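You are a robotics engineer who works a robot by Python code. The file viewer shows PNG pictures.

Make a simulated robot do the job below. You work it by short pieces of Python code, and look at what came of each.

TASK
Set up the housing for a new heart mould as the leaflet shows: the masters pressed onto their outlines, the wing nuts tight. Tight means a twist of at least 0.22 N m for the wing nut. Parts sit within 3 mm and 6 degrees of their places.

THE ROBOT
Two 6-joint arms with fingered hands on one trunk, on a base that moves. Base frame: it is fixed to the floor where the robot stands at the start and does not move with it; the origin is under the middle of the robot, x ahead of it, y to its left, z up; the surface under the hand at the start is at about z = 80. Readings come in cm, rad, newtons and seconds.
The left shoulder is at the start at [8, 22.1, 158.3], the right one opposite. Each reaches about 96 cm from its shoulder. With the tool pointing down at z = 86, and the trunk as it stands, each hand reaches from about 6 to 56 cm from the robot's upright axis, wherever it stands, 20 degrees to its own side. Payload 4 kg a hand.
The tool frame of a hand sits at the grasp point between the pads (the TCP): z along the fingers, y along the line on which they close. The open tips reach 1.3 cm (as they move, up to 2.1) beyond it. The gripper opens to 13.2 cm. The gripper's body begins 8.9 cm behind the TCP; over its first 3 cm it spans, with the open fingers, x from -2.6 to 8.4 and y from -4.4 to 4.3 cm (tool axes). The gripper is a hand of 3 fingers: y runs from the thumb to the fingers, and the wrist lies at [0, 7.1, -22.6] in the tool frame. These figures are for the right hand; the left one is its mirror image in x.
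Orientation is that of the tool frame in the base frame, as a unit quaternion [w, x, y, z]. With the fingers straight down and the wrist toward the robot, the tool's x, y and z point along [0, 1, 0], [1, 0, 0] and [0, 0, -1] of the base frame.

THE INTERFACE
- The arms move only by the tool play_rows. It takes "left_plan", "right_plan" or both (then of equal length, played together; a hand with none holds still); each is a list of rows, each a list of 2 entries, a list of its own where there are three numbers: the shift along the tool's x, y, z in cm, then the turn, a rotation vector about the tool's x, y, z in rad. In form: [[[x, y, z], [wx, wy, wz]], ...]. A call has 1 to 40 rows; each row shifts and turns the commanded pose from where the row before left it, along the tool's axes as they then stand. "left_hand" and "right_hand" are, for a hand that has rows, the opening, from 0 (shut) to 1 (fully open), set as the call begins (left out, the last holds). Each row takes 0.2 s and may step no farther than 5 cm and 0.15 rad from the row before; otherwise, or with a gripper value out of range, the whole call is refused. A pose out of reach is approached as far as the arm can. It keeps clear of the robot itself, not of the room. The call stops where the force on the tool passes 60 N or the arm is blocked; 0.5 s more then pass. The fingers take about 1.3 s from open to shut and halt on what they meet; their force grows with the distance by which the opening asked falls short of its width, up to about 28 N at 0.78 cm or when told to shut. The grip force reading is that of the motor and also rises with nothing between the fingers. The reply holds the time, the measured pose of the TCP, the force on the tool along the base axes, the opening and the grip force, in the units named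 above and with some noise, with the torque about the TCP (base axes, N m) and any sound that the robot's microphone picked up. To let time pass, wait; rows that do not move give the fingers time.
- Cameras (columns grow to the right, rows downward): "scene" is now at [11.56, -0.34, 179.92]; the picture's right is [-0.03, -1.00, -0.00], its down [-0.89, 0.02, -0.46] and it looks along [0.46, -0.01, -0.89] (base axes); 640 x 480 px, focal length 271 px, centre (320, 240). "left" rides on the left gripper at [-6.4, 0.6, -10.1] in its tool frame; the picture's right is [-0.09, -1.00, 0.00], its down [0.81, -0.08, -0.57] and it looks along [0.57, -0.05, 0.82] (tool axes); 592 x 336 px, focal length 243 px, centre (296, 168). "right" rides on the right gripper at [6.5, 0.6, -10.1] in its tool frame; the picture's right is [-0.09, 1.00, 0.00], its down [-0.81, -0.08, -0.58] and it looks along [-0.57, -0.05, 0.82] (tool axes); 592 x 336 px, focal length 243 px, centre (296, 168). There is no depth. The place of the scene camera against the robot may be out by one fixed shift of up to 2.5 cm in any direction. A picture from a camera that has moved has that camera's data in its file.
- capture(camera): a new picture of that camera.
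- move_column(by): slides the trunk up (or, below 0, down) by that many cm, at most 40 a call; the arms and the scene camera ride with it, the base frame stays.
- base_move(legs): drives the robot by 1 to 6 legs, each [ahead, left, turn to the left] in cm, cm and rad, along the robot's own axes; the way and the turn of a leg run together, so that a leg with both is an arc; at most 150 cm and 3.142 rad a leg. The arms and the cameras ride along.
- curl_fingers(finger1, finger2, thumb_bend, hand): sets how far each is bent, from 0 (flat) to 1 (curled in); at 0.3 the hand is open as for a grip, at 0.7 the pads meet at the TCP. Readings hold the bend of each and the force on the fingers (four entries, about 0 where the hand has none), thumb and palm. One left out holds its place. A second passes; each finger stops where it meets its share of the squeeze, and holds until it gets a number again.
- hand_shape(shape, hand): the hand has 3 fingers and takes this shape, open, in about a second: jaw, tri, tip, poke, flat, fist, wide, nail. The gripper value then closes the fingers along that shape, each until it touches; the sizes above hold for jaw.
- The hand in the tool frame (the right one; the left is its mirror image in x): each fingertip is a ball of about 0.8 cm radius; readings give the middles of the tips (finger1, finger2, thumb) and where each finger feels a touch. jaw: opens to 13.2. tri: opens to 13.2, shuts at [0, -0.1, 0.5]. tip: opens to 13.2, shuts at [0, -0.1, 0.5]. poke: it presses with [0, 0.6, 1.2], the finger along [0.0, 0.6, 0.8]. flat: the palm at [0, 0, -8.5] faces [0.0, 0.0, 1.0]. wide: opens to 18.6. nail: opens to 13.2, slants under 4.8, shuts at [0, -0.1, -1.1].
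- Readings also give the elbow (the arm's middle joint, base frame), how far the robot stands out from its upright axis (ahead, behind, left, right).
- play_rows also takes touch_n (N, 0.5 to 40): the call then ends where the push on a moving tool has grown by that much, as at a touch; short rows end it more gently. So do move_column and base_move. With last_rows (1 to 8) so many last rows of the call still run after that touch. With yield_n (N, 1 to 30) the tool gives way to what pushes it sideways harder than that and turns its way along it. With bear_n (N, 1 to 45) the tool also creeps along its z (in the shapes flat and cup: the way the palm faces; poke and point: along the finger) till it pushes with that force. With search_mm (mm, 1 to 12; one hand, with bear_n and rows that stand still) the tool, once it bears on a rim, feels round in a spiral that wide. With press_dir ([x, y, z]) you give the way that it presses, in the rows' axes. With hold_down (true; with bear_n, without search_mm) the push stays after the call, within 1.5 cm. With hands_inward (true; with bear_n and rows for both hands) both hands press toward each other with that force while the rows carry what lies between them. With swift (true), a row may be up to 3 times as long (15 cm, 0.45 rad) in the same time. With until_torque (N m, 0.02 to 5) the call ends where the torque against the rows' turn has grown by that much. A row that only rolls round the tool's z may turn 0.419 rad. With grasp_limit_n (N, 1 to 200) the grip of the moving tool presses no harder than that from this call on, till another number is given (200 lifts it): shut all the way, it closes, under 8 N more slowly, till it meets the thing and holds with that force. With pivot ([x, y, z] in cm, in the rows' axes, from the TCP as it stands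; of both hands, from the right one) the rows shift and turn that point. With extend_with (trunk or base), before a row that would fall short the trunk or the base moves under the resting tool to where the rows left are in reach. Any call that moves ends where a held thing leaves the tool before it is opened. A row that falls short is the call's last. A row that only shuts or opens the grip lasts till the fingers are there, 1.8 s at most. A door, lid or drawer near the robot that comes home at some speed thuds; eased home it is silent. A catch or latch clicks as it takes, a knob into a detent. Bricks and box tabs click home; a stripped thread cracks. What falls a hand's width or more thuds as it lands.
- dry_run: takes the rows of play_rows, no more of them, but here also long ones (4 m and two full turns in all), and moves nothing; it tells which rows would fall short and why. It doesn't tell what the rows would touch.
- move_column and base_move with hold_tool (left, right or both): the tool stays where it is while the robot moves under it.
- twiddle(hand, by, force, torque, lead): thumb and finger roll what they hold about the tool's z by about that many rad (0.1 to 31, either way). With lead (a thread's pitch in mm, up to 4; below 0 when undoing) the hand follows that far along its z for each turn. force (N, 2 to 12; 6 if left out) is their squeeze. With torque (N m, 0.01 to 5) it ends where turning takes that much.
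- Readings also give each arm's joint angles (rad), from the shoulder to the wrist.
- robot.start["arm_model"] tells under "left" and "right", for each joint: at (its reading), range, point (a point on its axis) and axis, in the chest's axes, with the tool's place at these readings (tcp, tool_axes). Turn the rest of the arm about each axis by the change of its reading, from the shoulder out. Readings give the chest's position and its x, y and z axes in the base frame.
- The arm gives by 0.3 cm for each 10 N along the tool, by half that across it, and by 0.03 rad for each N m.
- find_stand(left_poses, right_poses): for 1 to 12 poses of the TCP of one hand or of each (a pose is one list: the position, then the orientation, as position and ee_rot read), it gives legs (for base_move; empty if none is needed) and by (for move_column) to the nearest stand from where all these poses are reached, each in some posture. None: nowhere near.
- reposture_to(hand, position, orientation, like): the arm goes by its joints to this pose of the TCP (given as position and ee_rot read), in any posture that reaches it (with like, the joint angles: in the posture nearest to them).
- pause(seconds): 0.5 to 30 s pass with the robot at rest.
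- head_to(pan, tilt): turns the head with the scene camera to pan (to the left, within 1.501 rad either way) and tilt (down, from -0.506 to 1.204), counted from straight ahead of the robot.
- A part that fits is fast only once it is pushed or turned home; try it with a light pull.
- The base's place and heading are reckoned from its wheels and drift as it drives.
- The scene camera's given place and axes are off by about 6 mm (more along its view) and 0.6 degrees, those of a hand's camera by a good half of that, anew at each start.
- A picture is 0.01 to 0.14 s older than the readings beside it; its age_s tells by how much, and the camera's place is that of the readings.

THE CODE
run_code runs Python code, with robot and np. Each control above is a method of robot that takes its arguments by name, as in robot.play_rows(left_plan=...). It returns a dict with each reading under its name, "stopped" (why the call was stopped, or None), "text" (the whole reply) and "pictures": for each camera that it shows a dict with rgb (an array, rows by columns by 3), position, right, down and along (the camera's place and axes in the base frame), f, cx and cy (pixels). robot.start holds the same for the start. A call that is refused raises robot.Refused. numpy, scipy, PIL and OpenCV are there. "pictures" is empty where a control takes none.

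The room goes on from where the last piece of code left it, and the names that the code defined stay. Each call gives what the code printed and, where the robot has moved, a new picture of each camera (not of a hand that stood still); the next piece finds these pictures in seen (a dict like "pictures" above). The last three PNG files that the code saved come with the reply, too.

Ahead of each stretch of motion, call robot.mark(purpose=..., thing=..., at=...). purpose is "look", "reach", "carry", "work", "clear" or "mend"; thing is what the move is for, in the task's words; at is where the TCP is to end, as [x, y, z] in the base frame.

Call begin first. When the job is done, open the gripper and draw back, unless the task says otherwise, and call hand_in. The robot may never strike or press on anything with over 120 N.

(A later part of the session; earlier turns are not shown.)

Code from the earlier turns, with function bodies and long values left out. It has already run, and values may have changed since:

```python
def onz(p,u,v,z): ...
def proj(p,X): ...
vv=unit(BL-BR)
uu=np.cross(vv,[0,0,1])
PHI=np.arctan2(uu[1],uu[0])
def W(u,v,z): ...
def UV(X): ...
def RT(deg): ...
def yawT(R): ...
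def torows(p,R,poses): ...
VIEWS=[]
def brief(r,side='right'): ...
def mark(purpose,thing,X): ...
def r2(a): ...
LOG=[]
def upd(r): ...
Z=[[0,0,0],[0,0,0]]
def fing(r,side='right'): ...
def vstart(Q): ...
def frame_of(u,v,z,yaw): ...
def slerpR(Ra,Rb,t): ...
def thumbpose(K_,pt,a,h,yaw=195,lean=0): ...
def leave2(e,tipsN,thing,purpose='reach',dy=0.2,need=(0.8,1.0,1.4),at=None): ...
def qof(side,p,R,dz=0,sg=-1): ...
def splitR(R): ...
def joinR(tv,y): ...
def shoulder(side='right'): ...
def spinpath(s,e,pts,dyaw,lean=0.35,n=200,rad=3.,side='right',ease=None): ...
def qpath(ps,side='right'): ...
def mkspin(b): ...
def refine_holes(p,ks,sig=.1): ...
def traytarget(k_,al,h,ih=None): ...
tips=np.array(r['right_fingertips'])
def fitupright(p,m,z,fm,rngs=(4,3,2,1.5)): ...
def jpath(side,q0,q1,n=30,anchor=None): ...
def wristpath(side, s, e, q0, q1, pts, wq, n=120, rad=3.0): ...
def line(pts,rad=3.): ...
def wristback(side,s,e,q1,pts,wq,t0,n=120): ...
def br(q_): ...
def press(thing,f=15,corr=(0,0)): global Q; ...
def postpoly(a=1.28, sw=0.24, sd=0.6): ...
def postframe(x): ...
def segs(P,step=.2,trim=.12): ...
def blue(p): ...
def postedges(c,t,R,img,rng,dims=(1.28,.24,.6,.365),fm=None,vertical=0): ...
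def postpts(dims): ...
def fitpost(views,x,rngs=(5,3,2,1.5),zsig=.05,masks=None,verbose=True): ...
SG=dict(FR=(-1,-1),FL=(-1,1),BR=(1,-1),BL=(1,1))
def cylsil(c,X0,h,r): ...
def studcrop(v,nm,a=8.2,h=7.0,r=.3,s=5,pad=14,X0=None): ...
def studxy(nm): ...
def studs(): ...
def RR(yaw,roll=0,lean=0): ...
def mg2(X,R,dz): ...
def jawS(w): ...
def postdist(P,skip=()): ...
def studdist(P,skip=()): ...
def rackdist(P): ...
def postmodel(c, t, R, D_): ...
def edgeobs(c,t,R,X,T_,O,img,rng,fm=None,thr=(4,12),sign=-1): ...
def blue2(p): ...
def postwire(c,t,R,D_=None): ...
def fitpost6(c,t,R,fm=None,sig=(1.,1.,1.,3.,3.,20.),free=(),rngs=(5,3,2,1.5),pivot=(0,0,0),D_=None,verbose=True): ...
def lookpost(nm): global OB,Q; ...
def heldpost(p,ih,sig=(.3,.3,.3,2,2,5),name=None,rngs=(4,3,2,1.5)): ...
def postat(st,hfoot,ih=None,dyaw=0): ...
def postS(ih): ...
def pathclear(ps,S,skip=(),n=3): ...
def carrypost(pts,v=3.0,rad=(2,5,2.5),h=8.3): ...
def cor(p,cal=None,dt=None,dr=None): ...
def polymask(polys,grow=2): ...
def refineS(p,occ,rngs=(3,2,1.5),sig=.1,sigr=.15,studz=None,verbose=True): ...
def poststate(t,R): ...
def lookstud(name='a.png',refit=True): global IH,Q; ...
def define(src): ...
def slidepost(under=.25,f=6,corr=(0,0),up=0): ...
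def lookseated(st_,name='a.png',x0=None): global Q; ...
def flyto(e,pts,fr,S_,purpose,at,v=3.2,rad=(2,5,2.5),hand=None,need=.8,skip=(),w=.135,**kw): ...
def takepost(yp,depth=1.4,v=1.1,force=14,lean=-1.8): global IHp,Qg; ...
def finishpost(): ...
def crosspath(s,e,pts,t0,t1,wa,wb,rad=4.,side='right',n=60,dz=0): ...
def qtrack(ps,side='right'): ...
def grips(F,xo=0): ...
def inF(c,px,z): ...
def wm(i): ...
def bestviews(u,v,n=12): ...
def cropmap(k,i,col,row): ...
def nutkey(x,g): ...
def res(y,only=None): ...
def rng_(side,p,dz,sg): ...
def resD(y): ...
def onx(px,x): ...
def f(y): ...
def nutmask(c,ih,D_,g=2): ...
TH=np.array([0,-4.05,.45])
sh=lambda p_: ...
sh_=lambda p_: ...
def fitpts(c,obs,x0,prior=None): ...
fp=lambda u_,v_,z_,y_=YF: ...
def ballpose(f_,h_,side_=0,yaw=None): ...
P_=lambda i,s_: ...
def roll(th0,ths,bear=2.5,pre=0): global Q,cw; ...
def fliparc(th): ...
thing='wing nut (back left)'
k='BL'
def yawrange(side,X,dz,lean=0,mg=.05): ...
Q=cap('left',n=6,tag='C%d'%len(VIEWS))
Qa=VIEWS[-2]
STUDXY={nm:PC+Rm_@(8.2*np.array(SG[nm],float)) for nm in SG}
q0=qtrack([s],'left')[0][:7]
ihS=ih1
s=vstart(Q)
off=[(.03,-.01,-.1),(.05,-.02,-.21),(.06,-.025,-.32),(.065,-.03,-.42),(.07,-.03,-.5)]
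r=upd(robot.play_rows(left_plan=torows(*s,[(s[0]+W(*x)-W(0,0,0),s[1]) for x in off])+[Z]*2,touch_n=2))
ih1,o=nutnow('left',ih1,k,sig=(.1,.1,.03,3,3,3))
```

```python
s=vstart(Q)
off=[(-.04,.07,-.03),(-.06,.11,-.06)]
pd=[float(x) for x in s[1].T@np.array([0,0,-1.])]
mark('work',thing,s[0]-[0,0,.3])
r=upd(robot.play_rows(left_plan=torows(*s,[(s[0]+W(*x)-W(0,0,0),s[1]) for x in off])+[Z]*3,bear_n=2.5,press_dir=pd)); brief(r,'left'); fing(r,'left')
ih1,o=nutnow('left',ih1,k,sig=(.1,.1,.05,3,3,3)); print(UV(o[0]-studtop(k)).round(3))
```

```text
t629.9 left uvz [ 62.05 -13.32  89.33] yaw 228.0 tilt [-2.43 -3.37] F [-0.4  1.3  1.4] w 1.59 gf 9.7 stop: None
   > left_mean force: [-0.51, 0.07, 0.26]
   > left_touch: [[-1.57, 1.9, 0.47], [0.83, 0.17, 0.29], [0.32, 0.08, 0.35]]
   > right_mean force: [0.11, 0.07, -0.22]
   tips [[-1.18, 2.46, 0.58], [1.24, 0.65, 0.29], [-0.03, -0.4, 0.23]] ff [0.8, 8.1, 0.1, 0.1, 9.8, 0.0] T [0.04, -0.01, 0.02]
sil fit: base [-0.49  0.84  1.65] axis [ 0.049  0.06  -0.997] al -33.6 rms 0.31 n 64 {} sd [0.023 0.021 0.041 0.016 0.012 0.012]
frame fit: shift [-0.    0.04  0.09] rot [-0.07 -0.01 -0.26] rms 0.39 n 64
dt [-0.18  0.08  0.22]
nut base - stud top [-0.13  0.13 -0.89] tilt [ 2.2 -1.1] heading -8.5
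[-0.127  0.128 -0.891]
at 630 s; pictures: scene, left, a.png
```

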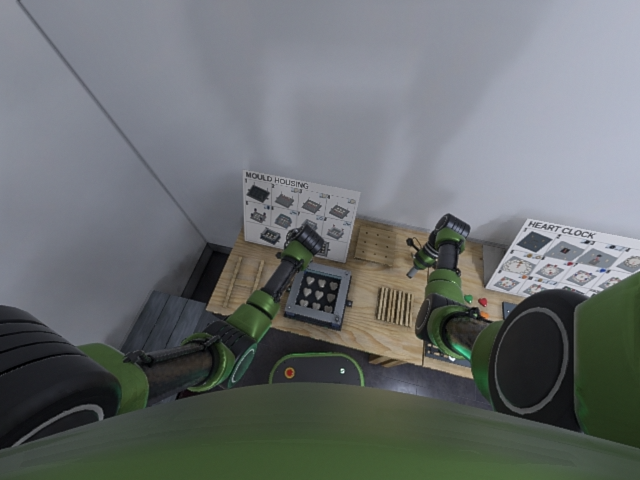

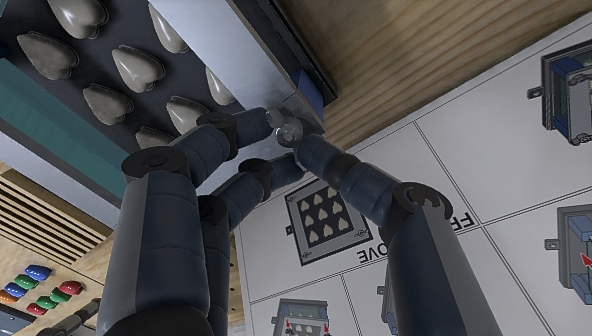

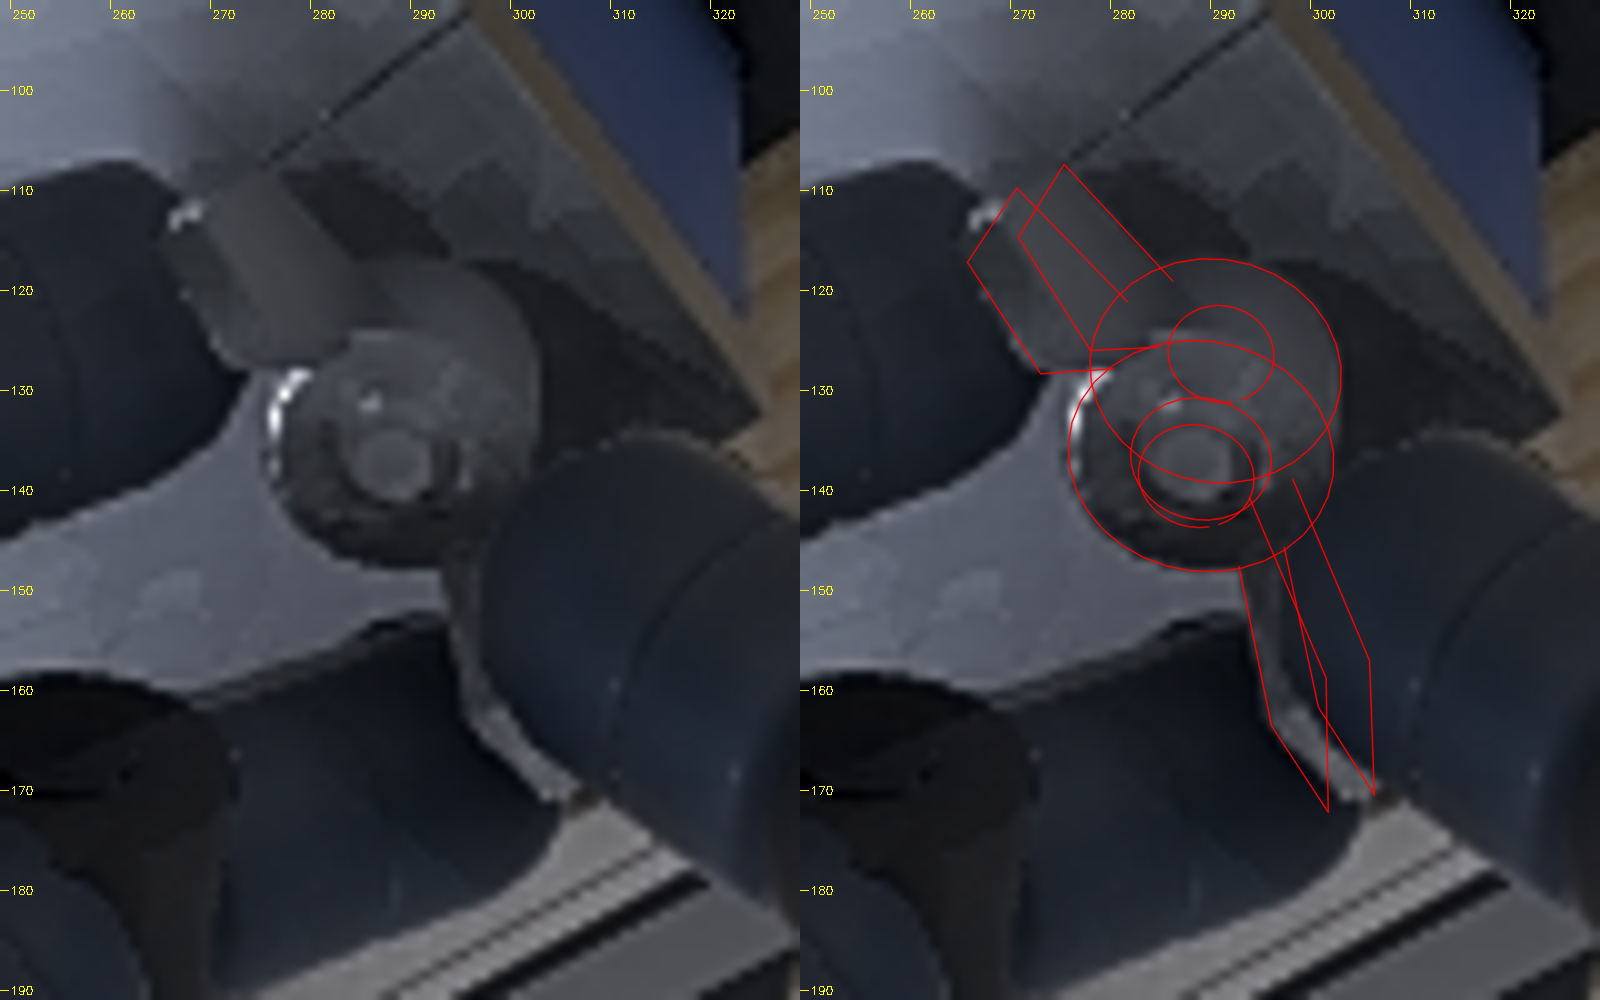

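```python
s=vstart(Q); H0=-8.5
Xc=o[0]+o[1][:,2]*.45+W(.02,-.02,0)-W(0,0,0)
ps=turnposes(s,Xc,-39,0,7); rows=torows(*s,ps)
print(robot.dry_run(left_plan=rows)['text'][:120]); print(houseclear([s]+ps,mirS(jawS(1.5))),pathclear([s]+ps,mirS(jawS(1.5)),skip=SG))
pd=[float(x) for x in s[1].T@np.array([0,0,-1.])]
mark('work',thing,ps[-1][0])
r=upd(robot.play_rows(left_plan=[Z]+rows+[Z]*2,bear_n=2.5,press_dir=pd)); brief(r,'left'); fing(r,'left')
ih1,o=nutnow('left',ih1,k,sig=(.15,.15,.08,4,4,5)); print(UV(o[0]-studtop(k)).round(3))
```

```text
every row is in reach
left fingertips at the last pose, as now bent (base frame): [[60.8, 2.1, 88.8], [63.5, 0.7, 89.0],
[1.0, 1.0, 1.0, 1.0, 1.0, 1.0, 1.0] [ 0.   1.7  7.  27.8]
t632.4 left uvz [ 61.92 -14.02  89.17] yaw 188.8 tilt [-4.03 -0.88] F [-3.4 -0.1  2.1] w 1.82 gf 8.0 stop: None
   > left_mean force: [-2.46, -0.73, 2.39]
   > left_touch: [[-1.62, 1.9, 0.6], [0.79, 0.05, 0.23], [0.42, -0.15, 0.34]]
   > right_mean force: [-0.02, -0.09, 0.36]
   tips [[-1.18, 2.46, 0.58], [1.25, 0.39, 0.21], [-0.01, -0.55, 0.25]] ff [3.1, 6.7, 0.0, 0.0, 7.1, 0.0] T [-0.03, 0.03, 0.05]
sil fit: base [-0.46  0.75  1.55] axis [ 0.053  0.09  -0.995] al -40.0 rms 0.21 n 62 {} sd [0.025 0.022 0.051 0.016 0.012 0.012]
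frame fit: shift [-0.13 -0.03 -0.03] rot [ 0.05  0.07 -0.22] rms 0.35 n 198
dt [-0.06  0.1   0.25]
nut base - stud top [-0.05  0.17 -0.93] tilt [-0.6 -2.9] heading -41.3
[-0.052  0.166 -0.931]
at 632 s; pictures: scene, left, a.png
```

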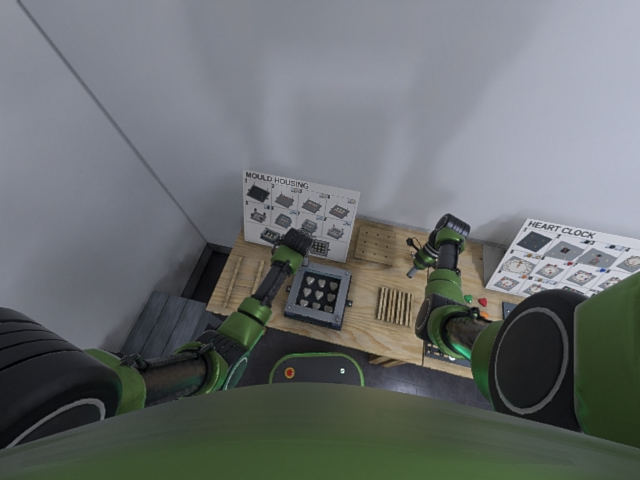

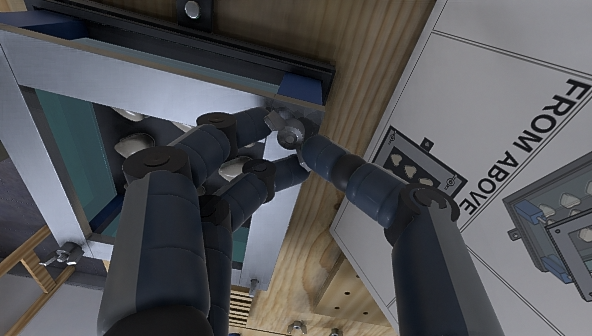

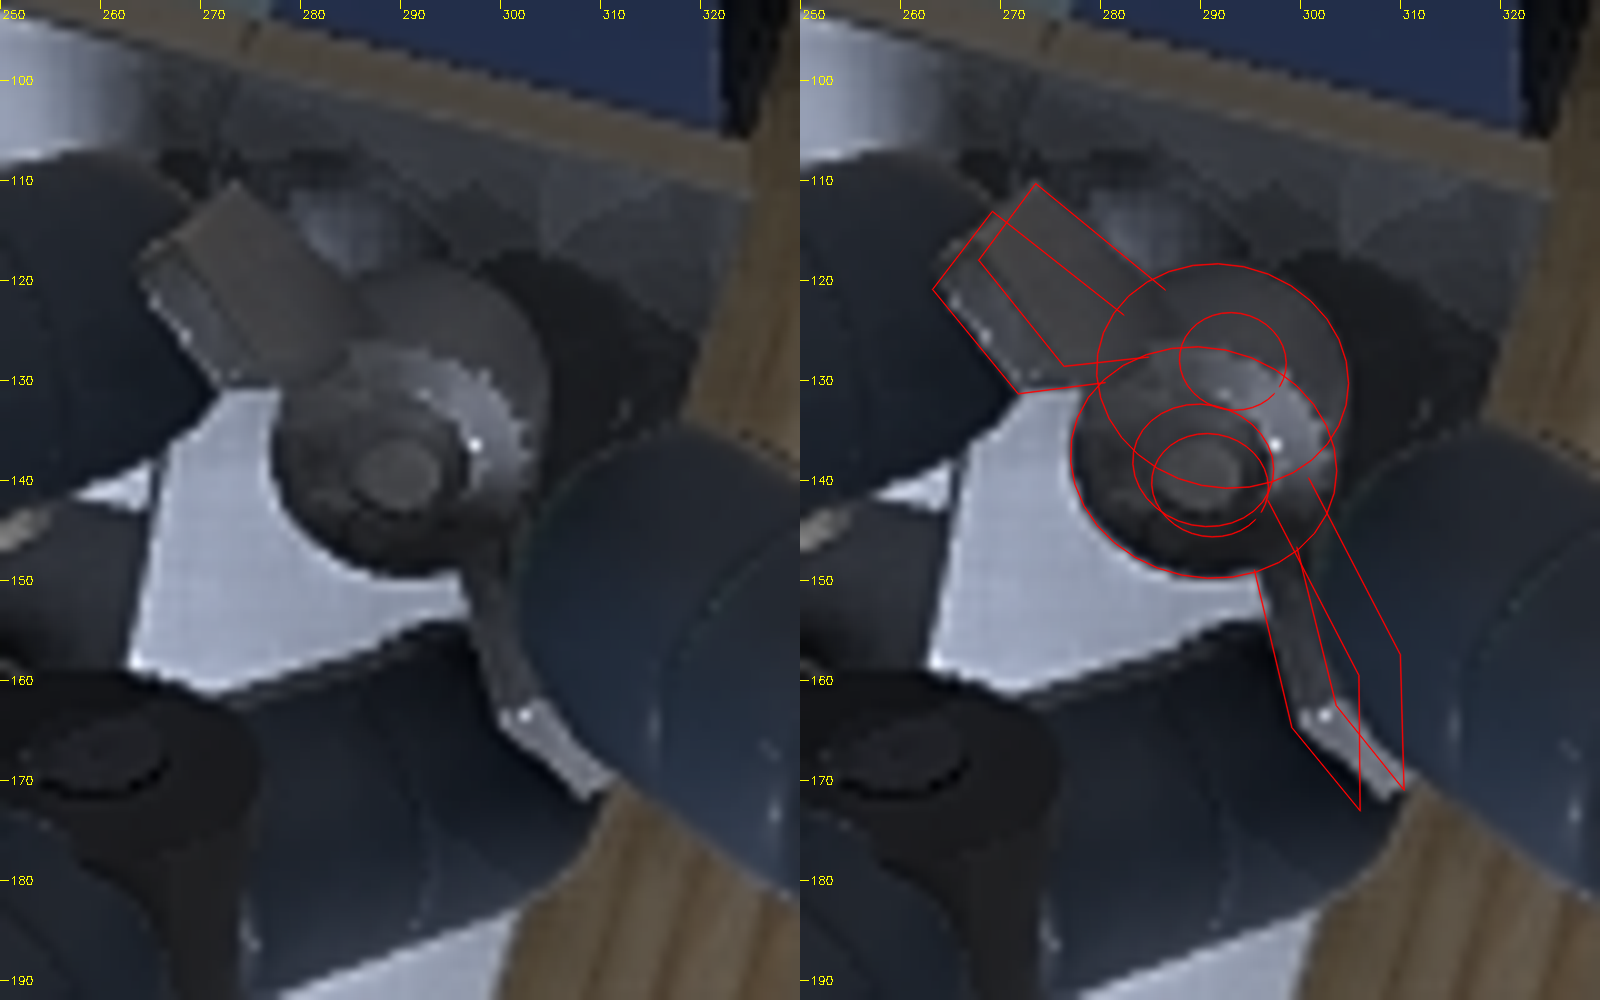

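```python
STUDXY['BL']=STUDXY['BL']+[-.07,.085]
define('''
TH=np.array([0,-4.1-.14,.44])
def spinposes(k,a0,n,y0,y1,z0,z1,step=12,rho=1.83):
    return [thumbpose(k,RT(y0+(y1-y0)*i/n),TH,a0-step*i,rho,z0+(z1-z0)*i/n) for i in range(1,n+1)]
def spin2(side,k,n,y1,z0,z1,step=12,rho=1.83,touch=11,lead=0,still_=0):
    s=vstart(Q); a0=thumbstate(side,k)[0]+lead; y0=yawT(s[1]); y0+=360*np.round((y1-y0)/360); ps=spinposes(k,a0,n,y0,y1,z0,z1,step,rho); rows=torows(*s,ps)
    t=robot.dry_run(**{side+'_plan':rows})['text']; assert 'every row is in reach' in t,t
    mark('work',thing,ps[-1][0]); r=upd(robot.play_rows(**{side+'_plan':rows+[Z]*still_},touch_n=touch)); brief(r,side); fing(r,side); print('   angles',round(a0),round(a0-step*n)); return r
''')
Q['dt']=W(-.07,.06,.14)-W(0,0,0); s=vstart(Q); y0=yawT(s[1])%360
e=thumbpose(k,RT(y0+2),TH,8,1.9,89.25)
ent=[(s[0]+(e[0]-s[0])*t*[1,1,0]+[0,0,(e[0][2]-s[0][2])*min(1,t*3)],slerpR(s[1],e[1],t)) for t in (.03,.15,.32,.5,.67,.82,.93,1)]
ps=ent+spinposes(k,8,30,y0+2,y0+30,89.25,89.17)
rows=torows(*s,ps); print(len(rows),robot.dry_run(left_plan=rows)['text'][:60])
S6=mirS(jawS(6.5)); print(min(houseclear(ps,S6)),pathclear(ps,S6,skip=('BL',)))
mark('work',thing,ps[-1][0])
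r=upd(robot.play_rows(left_plan=rows,left_hand=.49,grasp_limit_n=200,touch_n=11)); brief(r,'left'); fing(r,'left')
hd,zb=onstud('left',k,87.85)
```

```text
38 every row is in reach
left fingertips at the last pose, as n
0.9 [ 0.7  1.8  6.3 24.3]
t640.6 left uvz [ 59.71 -16.42  89.57] yaw 218.8 tilt [-0.32 -0.39] F [ 0.4  0.6 -0.9] w 6.51 gf 0.0 stop: None
   > left_touch: [-, -, [0.25, -3.74, 0.32]]
   tips [[-1.18, 4.11, 0.51], [1.15, 3.98, 0.49], [0.02, -4.11, 0.43]] ff [0.0, 0.0, 0.0, 0.0, 1.2, 0.0] T [0.0, 0.01, 0.06]
frame fit: shift [ 0.11 -0.03 -0.01] rot [ 0.08  0.16 -0.32] rms 0.27 n 113
dt [-0.19  0.09  0.15]
nut fit: shift [ 0.02 -0.04  0.04] rot [ 0.  -0.  -2.2] rms 0.59 n 83
nut z 87.89 heading -43.0 thumb ang,rho,z [-3.02  1.8  89.25]
at 641 s; pictures: scene, left, a.png
```

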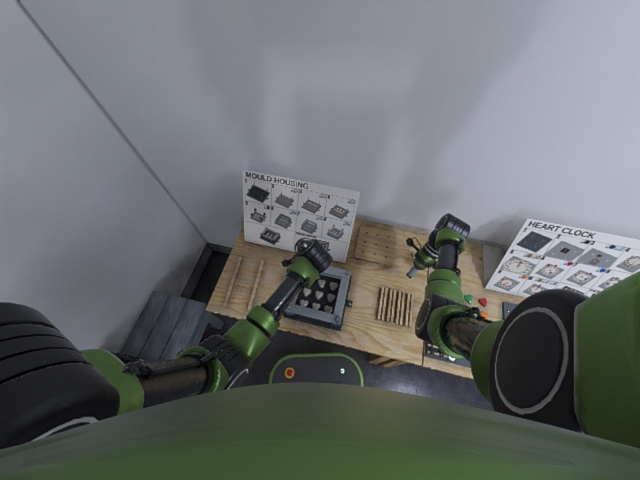

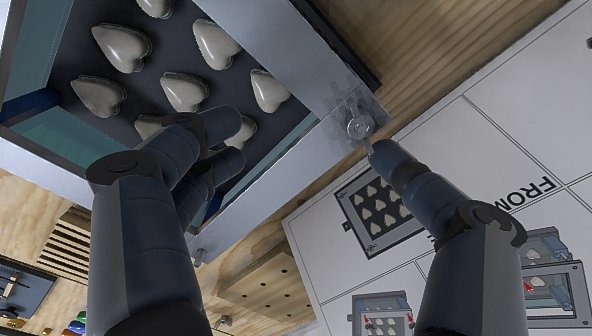

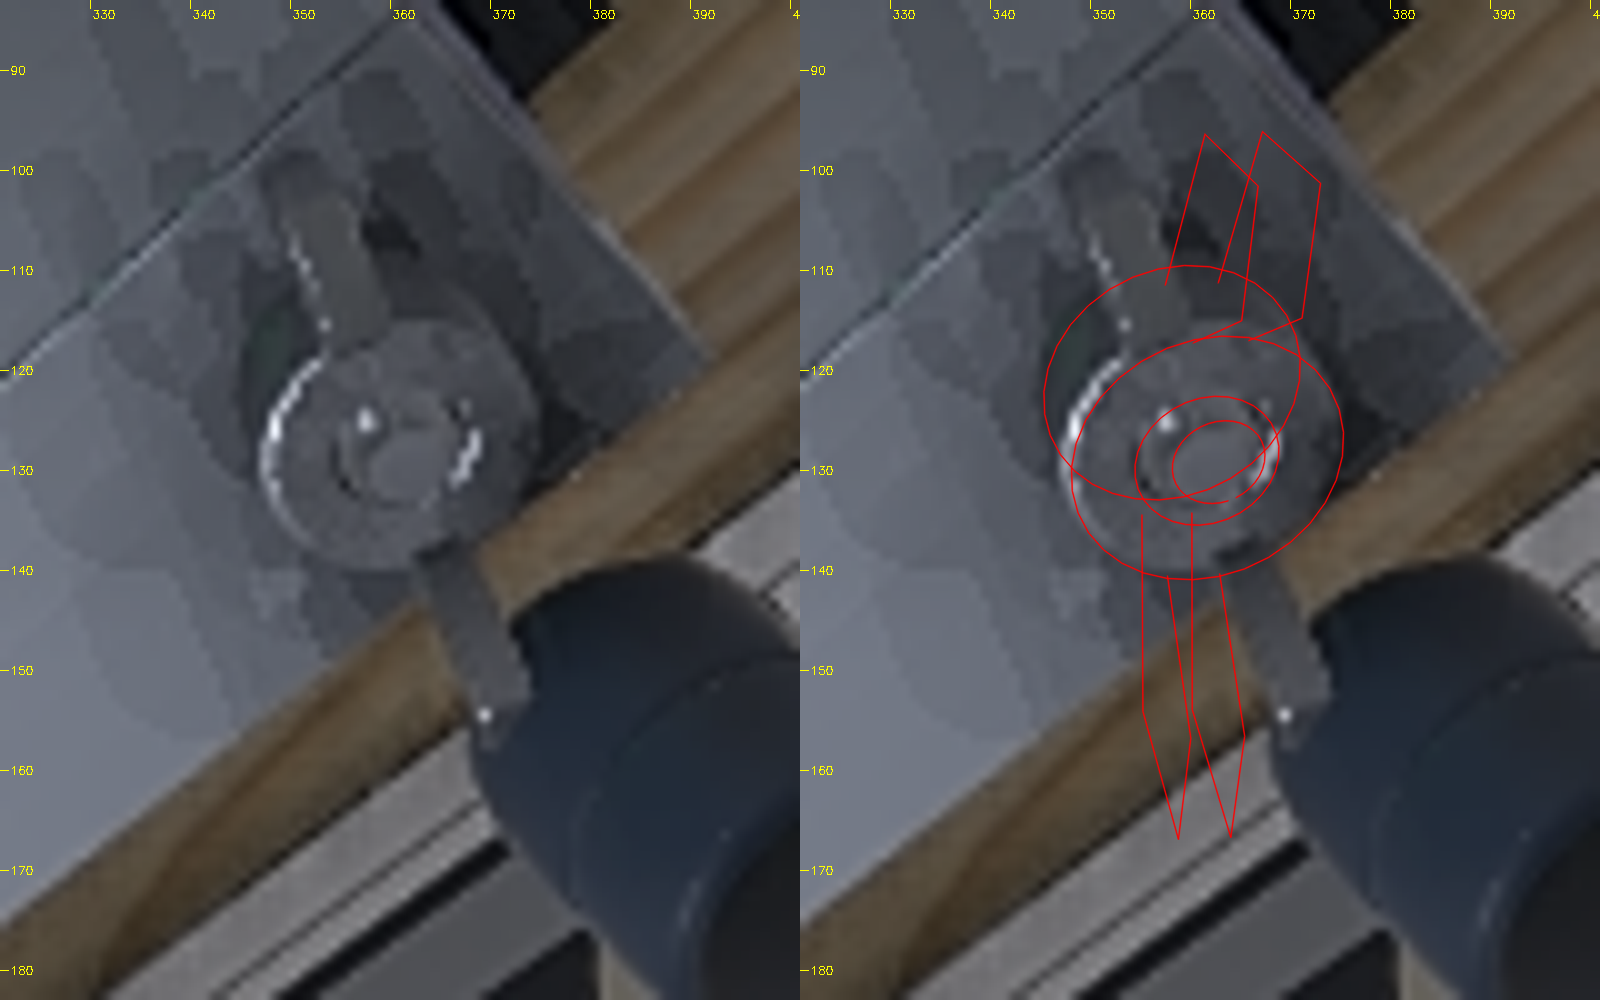

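```python
CMD=ps[-1]
hd,zb=onstud('left',k,87.85,hd=-24,new=False)
c_=cor(Q); o=frame_of(*UV(studtop(k))[:2],zb,np.radians(hd))
print('thumb in nut',((c_['t']+c_['R']@tips('left')[2]-o[0])@o[1]).round(2),'touch',((c_['t']+c_['R']@np.array(r['left_touch'][2])-o[0])@o[1]).round(2))
print('meas-cmd',UV(c_['t']-CMD[0]).round(2))
for L in LOG:
    if 490<L['t']<550 and L.get('right_touch') and L['right_touch'][2] is not None: print(L['t'],L['right_touch'][2],L['right_fingertips'][2],L['right_finger forces'][4])
```

```text
frame fit: shift [-0.01  0.01 -0.  ] rot [ 0.07  0.18 -0.32] rms 0.28 n 116
dt [-0.2   0.09  0.15]
nut fit: shift [-0.03 -0.06  0.02] rot [-0.  -0.  -4.8] rms 0.54 n 71
nut z 87.87 heading -28.8 thumb ang,rho,z [-3.    1.8  89.26]
thumb in nut [1.62 0.78 1.39] touch [1.69 0.35 1.5 ]
meas-cmd [ 0.08 -0.25  0.12]
502.6 [0.08, -5.23, -0.08] [-0.03, -4.17, 0.42] 3.5
510.2 [-0.59, -4.8, 0.78] [-0.03, -4.17, 0.42] 2.7
513.4 [-0.6, -4.89, -0.08] [-0.03, -4.17, 0.42] 2.8
521.4 [0.39, -5.12, 0.09] [0.04, -4.22, 0.4] 1.9
529.5 [0.38, -5.02, 0.05] [0.0, -4.1, 0.46] 6.4
532.3 [0.66, -4.9, 0.03] [0.0, -4.1, 0.46] 7.4
535.8 [0.1, -3.47, 0.3] [0.0, -4.16, 0.38] 3.9
537.8 [0.79, -4.58, 0.0] [0.05, -4.1, 0.43] 1.5
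541.0 [0.65, -4.23, 0.26] [0.06, -4.28, 0.4] 19.2
543.4 [-0.69, -4.1, -0.03] [0.01, -4.05, 0.35] 3.5
at 641 s; pictures: a.png
```

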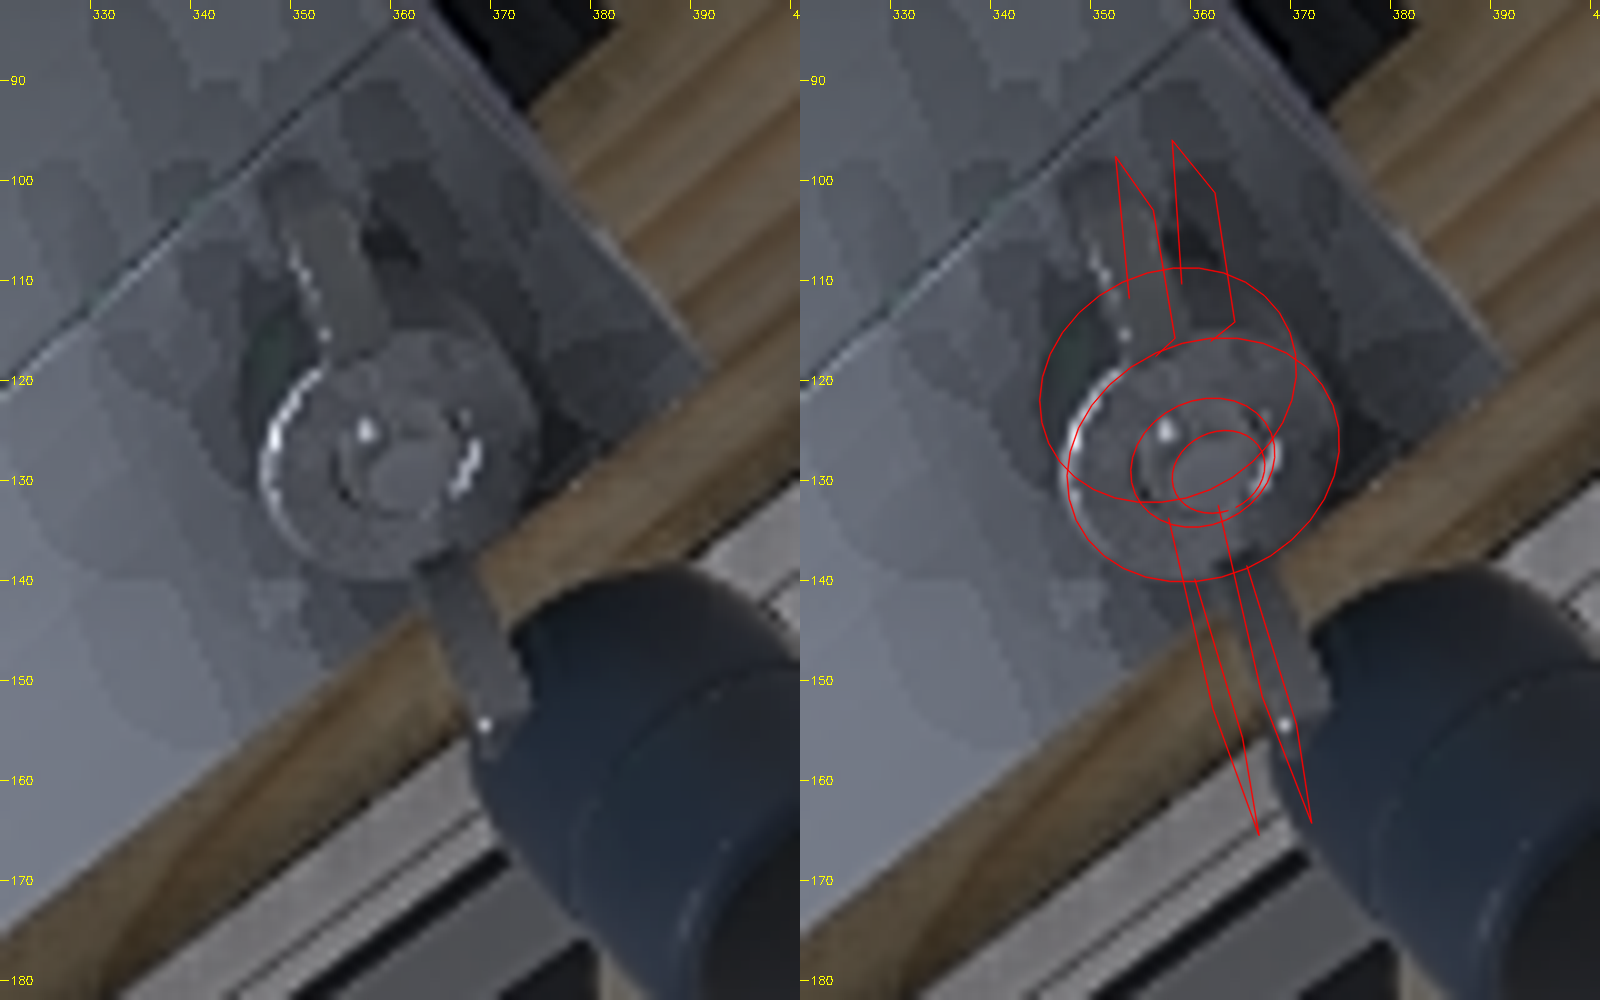

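```python
cw=cor(Q)
A_=onz(cw,369.5,154.5,89.6); B_=onz(cw,353.5,115.5,89.6); dd=UV(A_-B_); print(np.degrees(np.arctan2(dd[1],dd[0])),np.hypot(*dd[:2])/2,UV((A_+B_)/2-studtop(k)).round(2))
o=frame_of(*UV(studtop(k))[:2],87.87,np.radians(-19))
o=fitnut(cw,*o,fm=ownmask('left',1),sig=(.1,.1,.05,3,3,4),rngs=(2,1.5,1.2)); print(UV(o[0]-studtop(k)).round(2),np.degrees(UV(o[1][:,2])[:2]).round(1),np.degrees(np.arctan2(o[1][1,0],o[1][0,0])-PHI))
Xb=cw['t']+cw['R']@tips('left')[2]; vdir=Xb-cw['position']; vdir/=np.linalg.norm(vdir); e1=np.cross(vdir,[0,0,1.]); e1/=np.linalg.norm(e1); e2=np.cross(vdir,e1); th=np.linspace(0,2*np.pi,40)
Xt=cw['t']+cw['R']@np.array(r['left_touch'][2])
nutpic(Q,cw,o,'a.png',h=50,extra=[proj(cw,Xb+.8*(np.outer(np.cos(th),e1)+np.outer(np.sin(th),e2))),proj(cw,Xt)])
print('thumb in nut',((Xb-o[0])@o[1]).round(2),'touch',((Xt-o[0])@o[1]).round(2))
for i in range(4):
    q=robot.capture(camera='left'); print({a:q[a] for a in q if a in('left_touch','left_finger forces','left_contact_force')})
```

```text
-18.28355737147225 1.1761873440591837 [-0.16 -0.13  0.75]
nut fit: shift [-0.04 -0.05  0.03] rot [-1.4  2.5  1.6] rms 0.43 n 69
[-0.1  -0.04 -0.95] [2.8 0.6] -17.48046858312234
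thumb in nut [1.76 0.48 1.45] touch [1.75 0.05 1.55]
{}
{}
{}
{}
at 641 s; pictures: a.png
```

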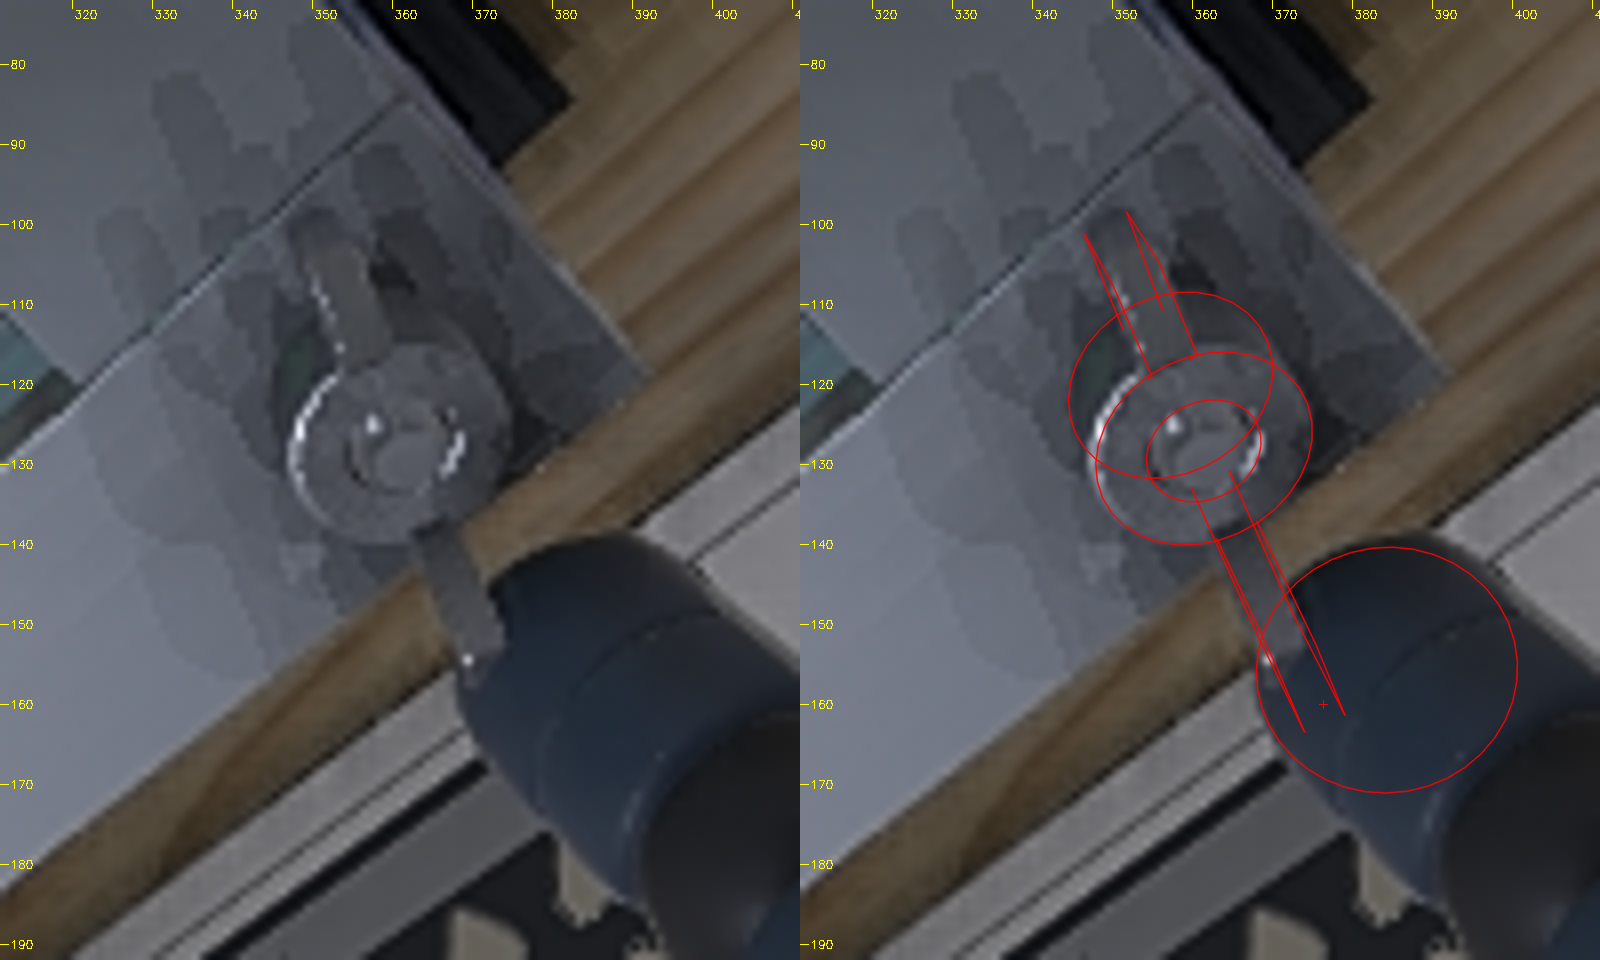

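```python
Q['dt']=Q['dt']+W(.07,.03+.1,-.03)-W(0,0,0)
print(np.round(thumbstate('left',k),2))
r=spin2('left',k,40,255,89.2,89.04,rho=1.76)
Q['dt']=W(-.17,.09,.15)-W(0,0,0)
define('''
def onstud2(side,k,zb,name='a.png',offs=(16,24,32,40),new=True):
    global Q
    if new: dt=Q.get('dt',0); Q=cap(side,n=10,tag='T%d'%len(VIEWS)); Q['dt']=dt
    c0=cor(Q); x_=UV(studtop(k)); a=thumbstate(side,k)[0]
    cw=housedt(Q,inhand(c0,frame_of(x_[0],x_[1],zb,np.radians(a-30))),side,k,sz=.015); fm=ownmask(side,1); a=thumbstate(side,k)[0]; best=[]
    for of in np.arange(0,180,4):
        o=frame_of(x_[0],x_[1],zb,np.radians(a-of)); X,T_,O,w0=nutedges(cw,*o); Xw=o[0]+X@o[1].T; uv=proj(cw,Xw); tg=proj(cw,Xw+T_@o[1].T*.05)-uv; tg/=np.linalg.norm(tg,axis=1)[:,None]; n=np.c_[tg[:,1],-tg[:,0]]
        t_,g=coledge(cw['rgb'],uv,n,1.5,None,off=1.6); w=w0*(samp(fm,uv)<.2)*(np.hypot(X[:,0],X[:,1])>.75); best.append(((np.minimum(g,25)*w).sum()/(w.sum()+6),of))
    best.sort(reverse=True); print('offsets',[(round(float(b[0]),1),int(b[1])) for b in best[:4]])
    o=fitnut(cw,*frame_of(x_[0],x_[1],zb,np.radians(a-best[0][1])),fm=fm,sig=(.1,.1,.05,1,1,5),rngs=(2,1.5,1.2)); hd=np.degrees(np.arctan2(o[1][1,0],o[1][0,0])-PHI)
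    nutpic(Q,cw,o,name,h=45); Xb=cw['t']+cw['R']@tips(side)[2]
    print('nut',UV(o[0]-studtop(k)).round(2),'heading %.1f'%hd,'thumb ang,rho,z',np.round(thumbstate(side,k),2),'in nut',((Xb-o[0])@o[1]).round(2)); return hd,o
''')
hd,o=onstud2('left',k,87.72)
```

```text
[ 1.1   1.87 89.23]
t649.2 left uvz [ 59.13 -19.36  89.4 ] yaw 254.7 tilt [0.45 0.18] F [ 1.9 -1.8  1.1] w 6.28 gf 0.0 stop: None
   > left_touch: [-, -, [-0.61, -4.89, 0.58]]
   tips [[-1.18, 4.11, 0.51], [1.15, 3.98, 0.49], [0.1, -4.02, 0.5]] ff [0.0, 0.0, 0.0, 0.0, 2.5, 0.1] T [0.08, -0.04, -0.11]
   angles 1 -479
frame fit: shift [-0.07  0.08 -0.05] rot [ 0.5  -0.12 -0.3 ] rms 0.41 n 96
dt [-0.13  0.01  0.14]
offsets [(16.5, 168), (14.6, 40), (13.0, 32), (12.7, 164)]
nut fit: shift [-0.03  0.1   0.01] rot [-0.2 -0.4  0. ] rms 0.54 n 45
nut [-0.1  -0.   -1.12] heading 79.2 thumb ang,rho,z [-112.77    1.98   89.06] in nut [-1.9   0.31  1.35]
at 649 s; pictures: scene, left, a.png
```

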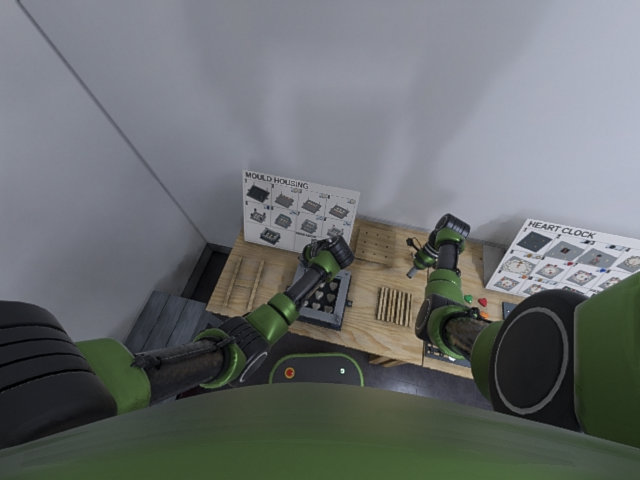

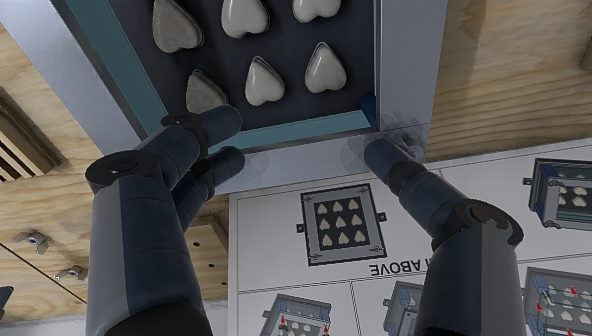

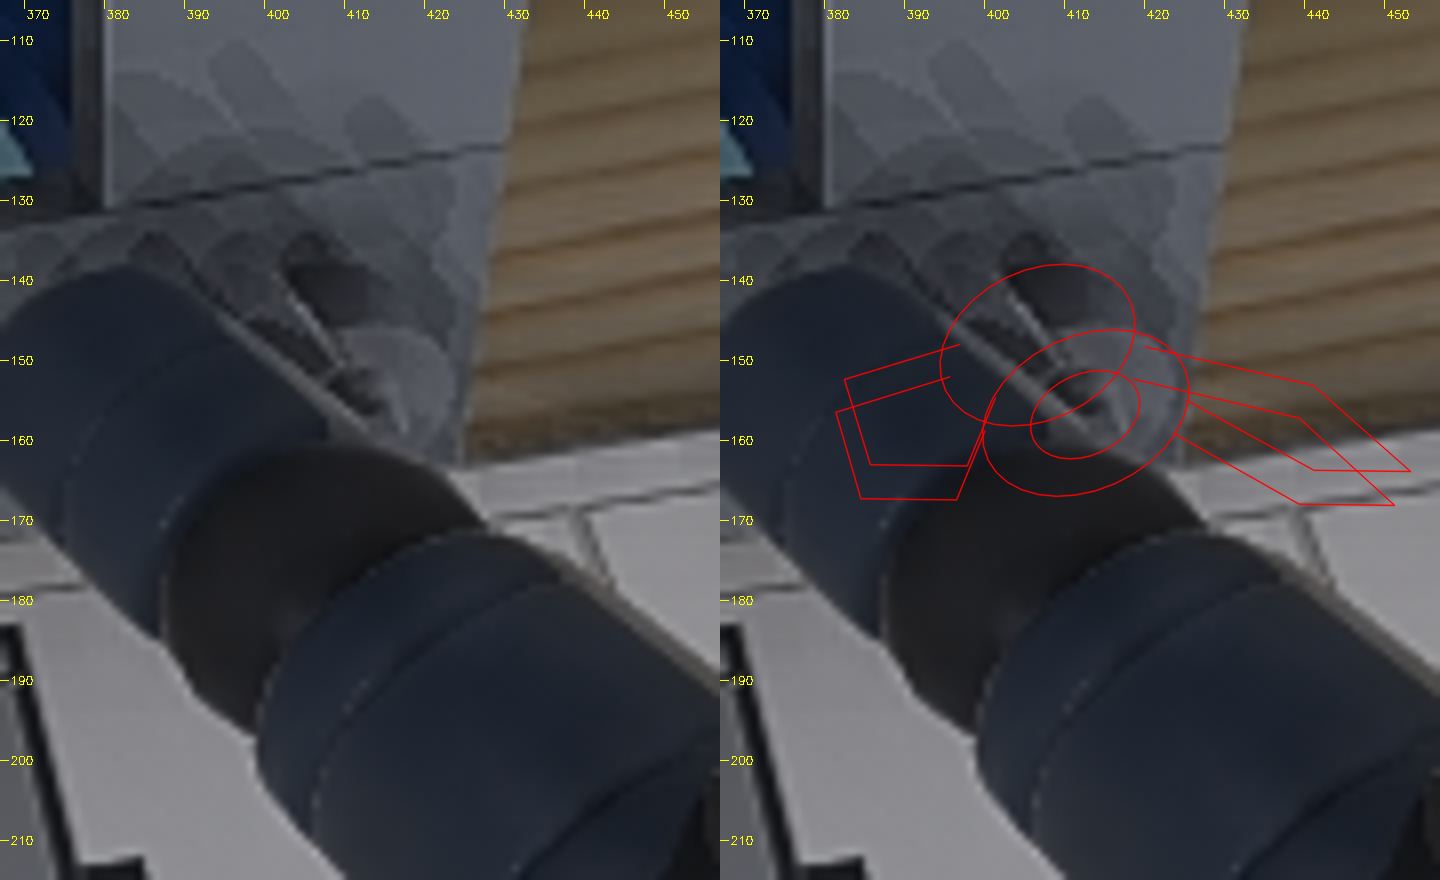

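```python
define('''
SP={}
def spin3(side,k,n,y1,z1,step=12,rho=1.76,touch=11,still_=0,dc=(0,0)):
    """goes on from the commanded pose kept in SP"""
    s=SP['cmd']; s=(s[0]-(W(dc[0],dc[1],0)-W(0,0,0)),s[1]); ps=spinposes(k,SP['a'],n,SP['y'],y1,SP['z'],z1,step,rho); rows=torows(*s,ps)
    t=robot.dry_run(**{side+'_plan':rows})['text']; assert 'every row is in reach' in t,t
    mark('work',thing,ps[-1][0]); r=upd(robot.play_rows(**{side+'_plan':rows+[Z]*still_},touch_n=touch)); brief(r,side); fing(r,side)
    SP.update(cmd=ps[-1],a=SP['a']-step*n,y=y1,z=z1); print('   thumb angle',round(SP['a'])); return r
''')
SP.update(a=-478.9-360,y=255,z=89.04); SP['cmd']=thumbpose(k,RT(255),TH,SP['a'],1.76,89.04)
r=spin3('left',k,40,293,88.92)
hd,o=onstud2('left',k,87.57); print('meas-cmd',UV(cor(Q)['t']-SP['cmd'][0]).round(2))
```

```text
t657.9 left uvz [ 61.86 -16.04  89.4 ] yaw 292.6 tilt [0.46 0.04] F [-2.1 -0.9 -0.3] w 6.51 gf 0.0 stop: None
   > left_touch: [-, -, [0.61, -3.96, 0.39]]
   tips [[-1.18, 4.11, 0.51], [1.15, 3.98, 0.49], [-0.03, -4.24, 0.44]] ff [0.1, 0.1, 0.0, 0.0, 2.0, 0.0] T [0.0, 0.02, 0.07]
   thumb angle -1319
frame fit: shift [ 0.11  0.02 -0.03] rot [ 0.13 -0.01 -0.41] rms 0.37 n 83
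dt [-0.25 -0.02  0.17]
offsets [(16.6, 32), (14.8, 36), (13.8, 136), (13.0, 44)]
nut fit: shift [-0.07  0.06  0.03] rot [-0.5 -0.7  1.8] rms 0.43 n 74
nut [-0.05 -0.06 -1.25] heading 92.5 thumb ang,rho,z [122.66   1.81  89.12] in nut [1.64 0.84 1.51]
meas-cmd [-0.07  0.01  0.21]
at 658 s; pictures: scene, left, a.png
```

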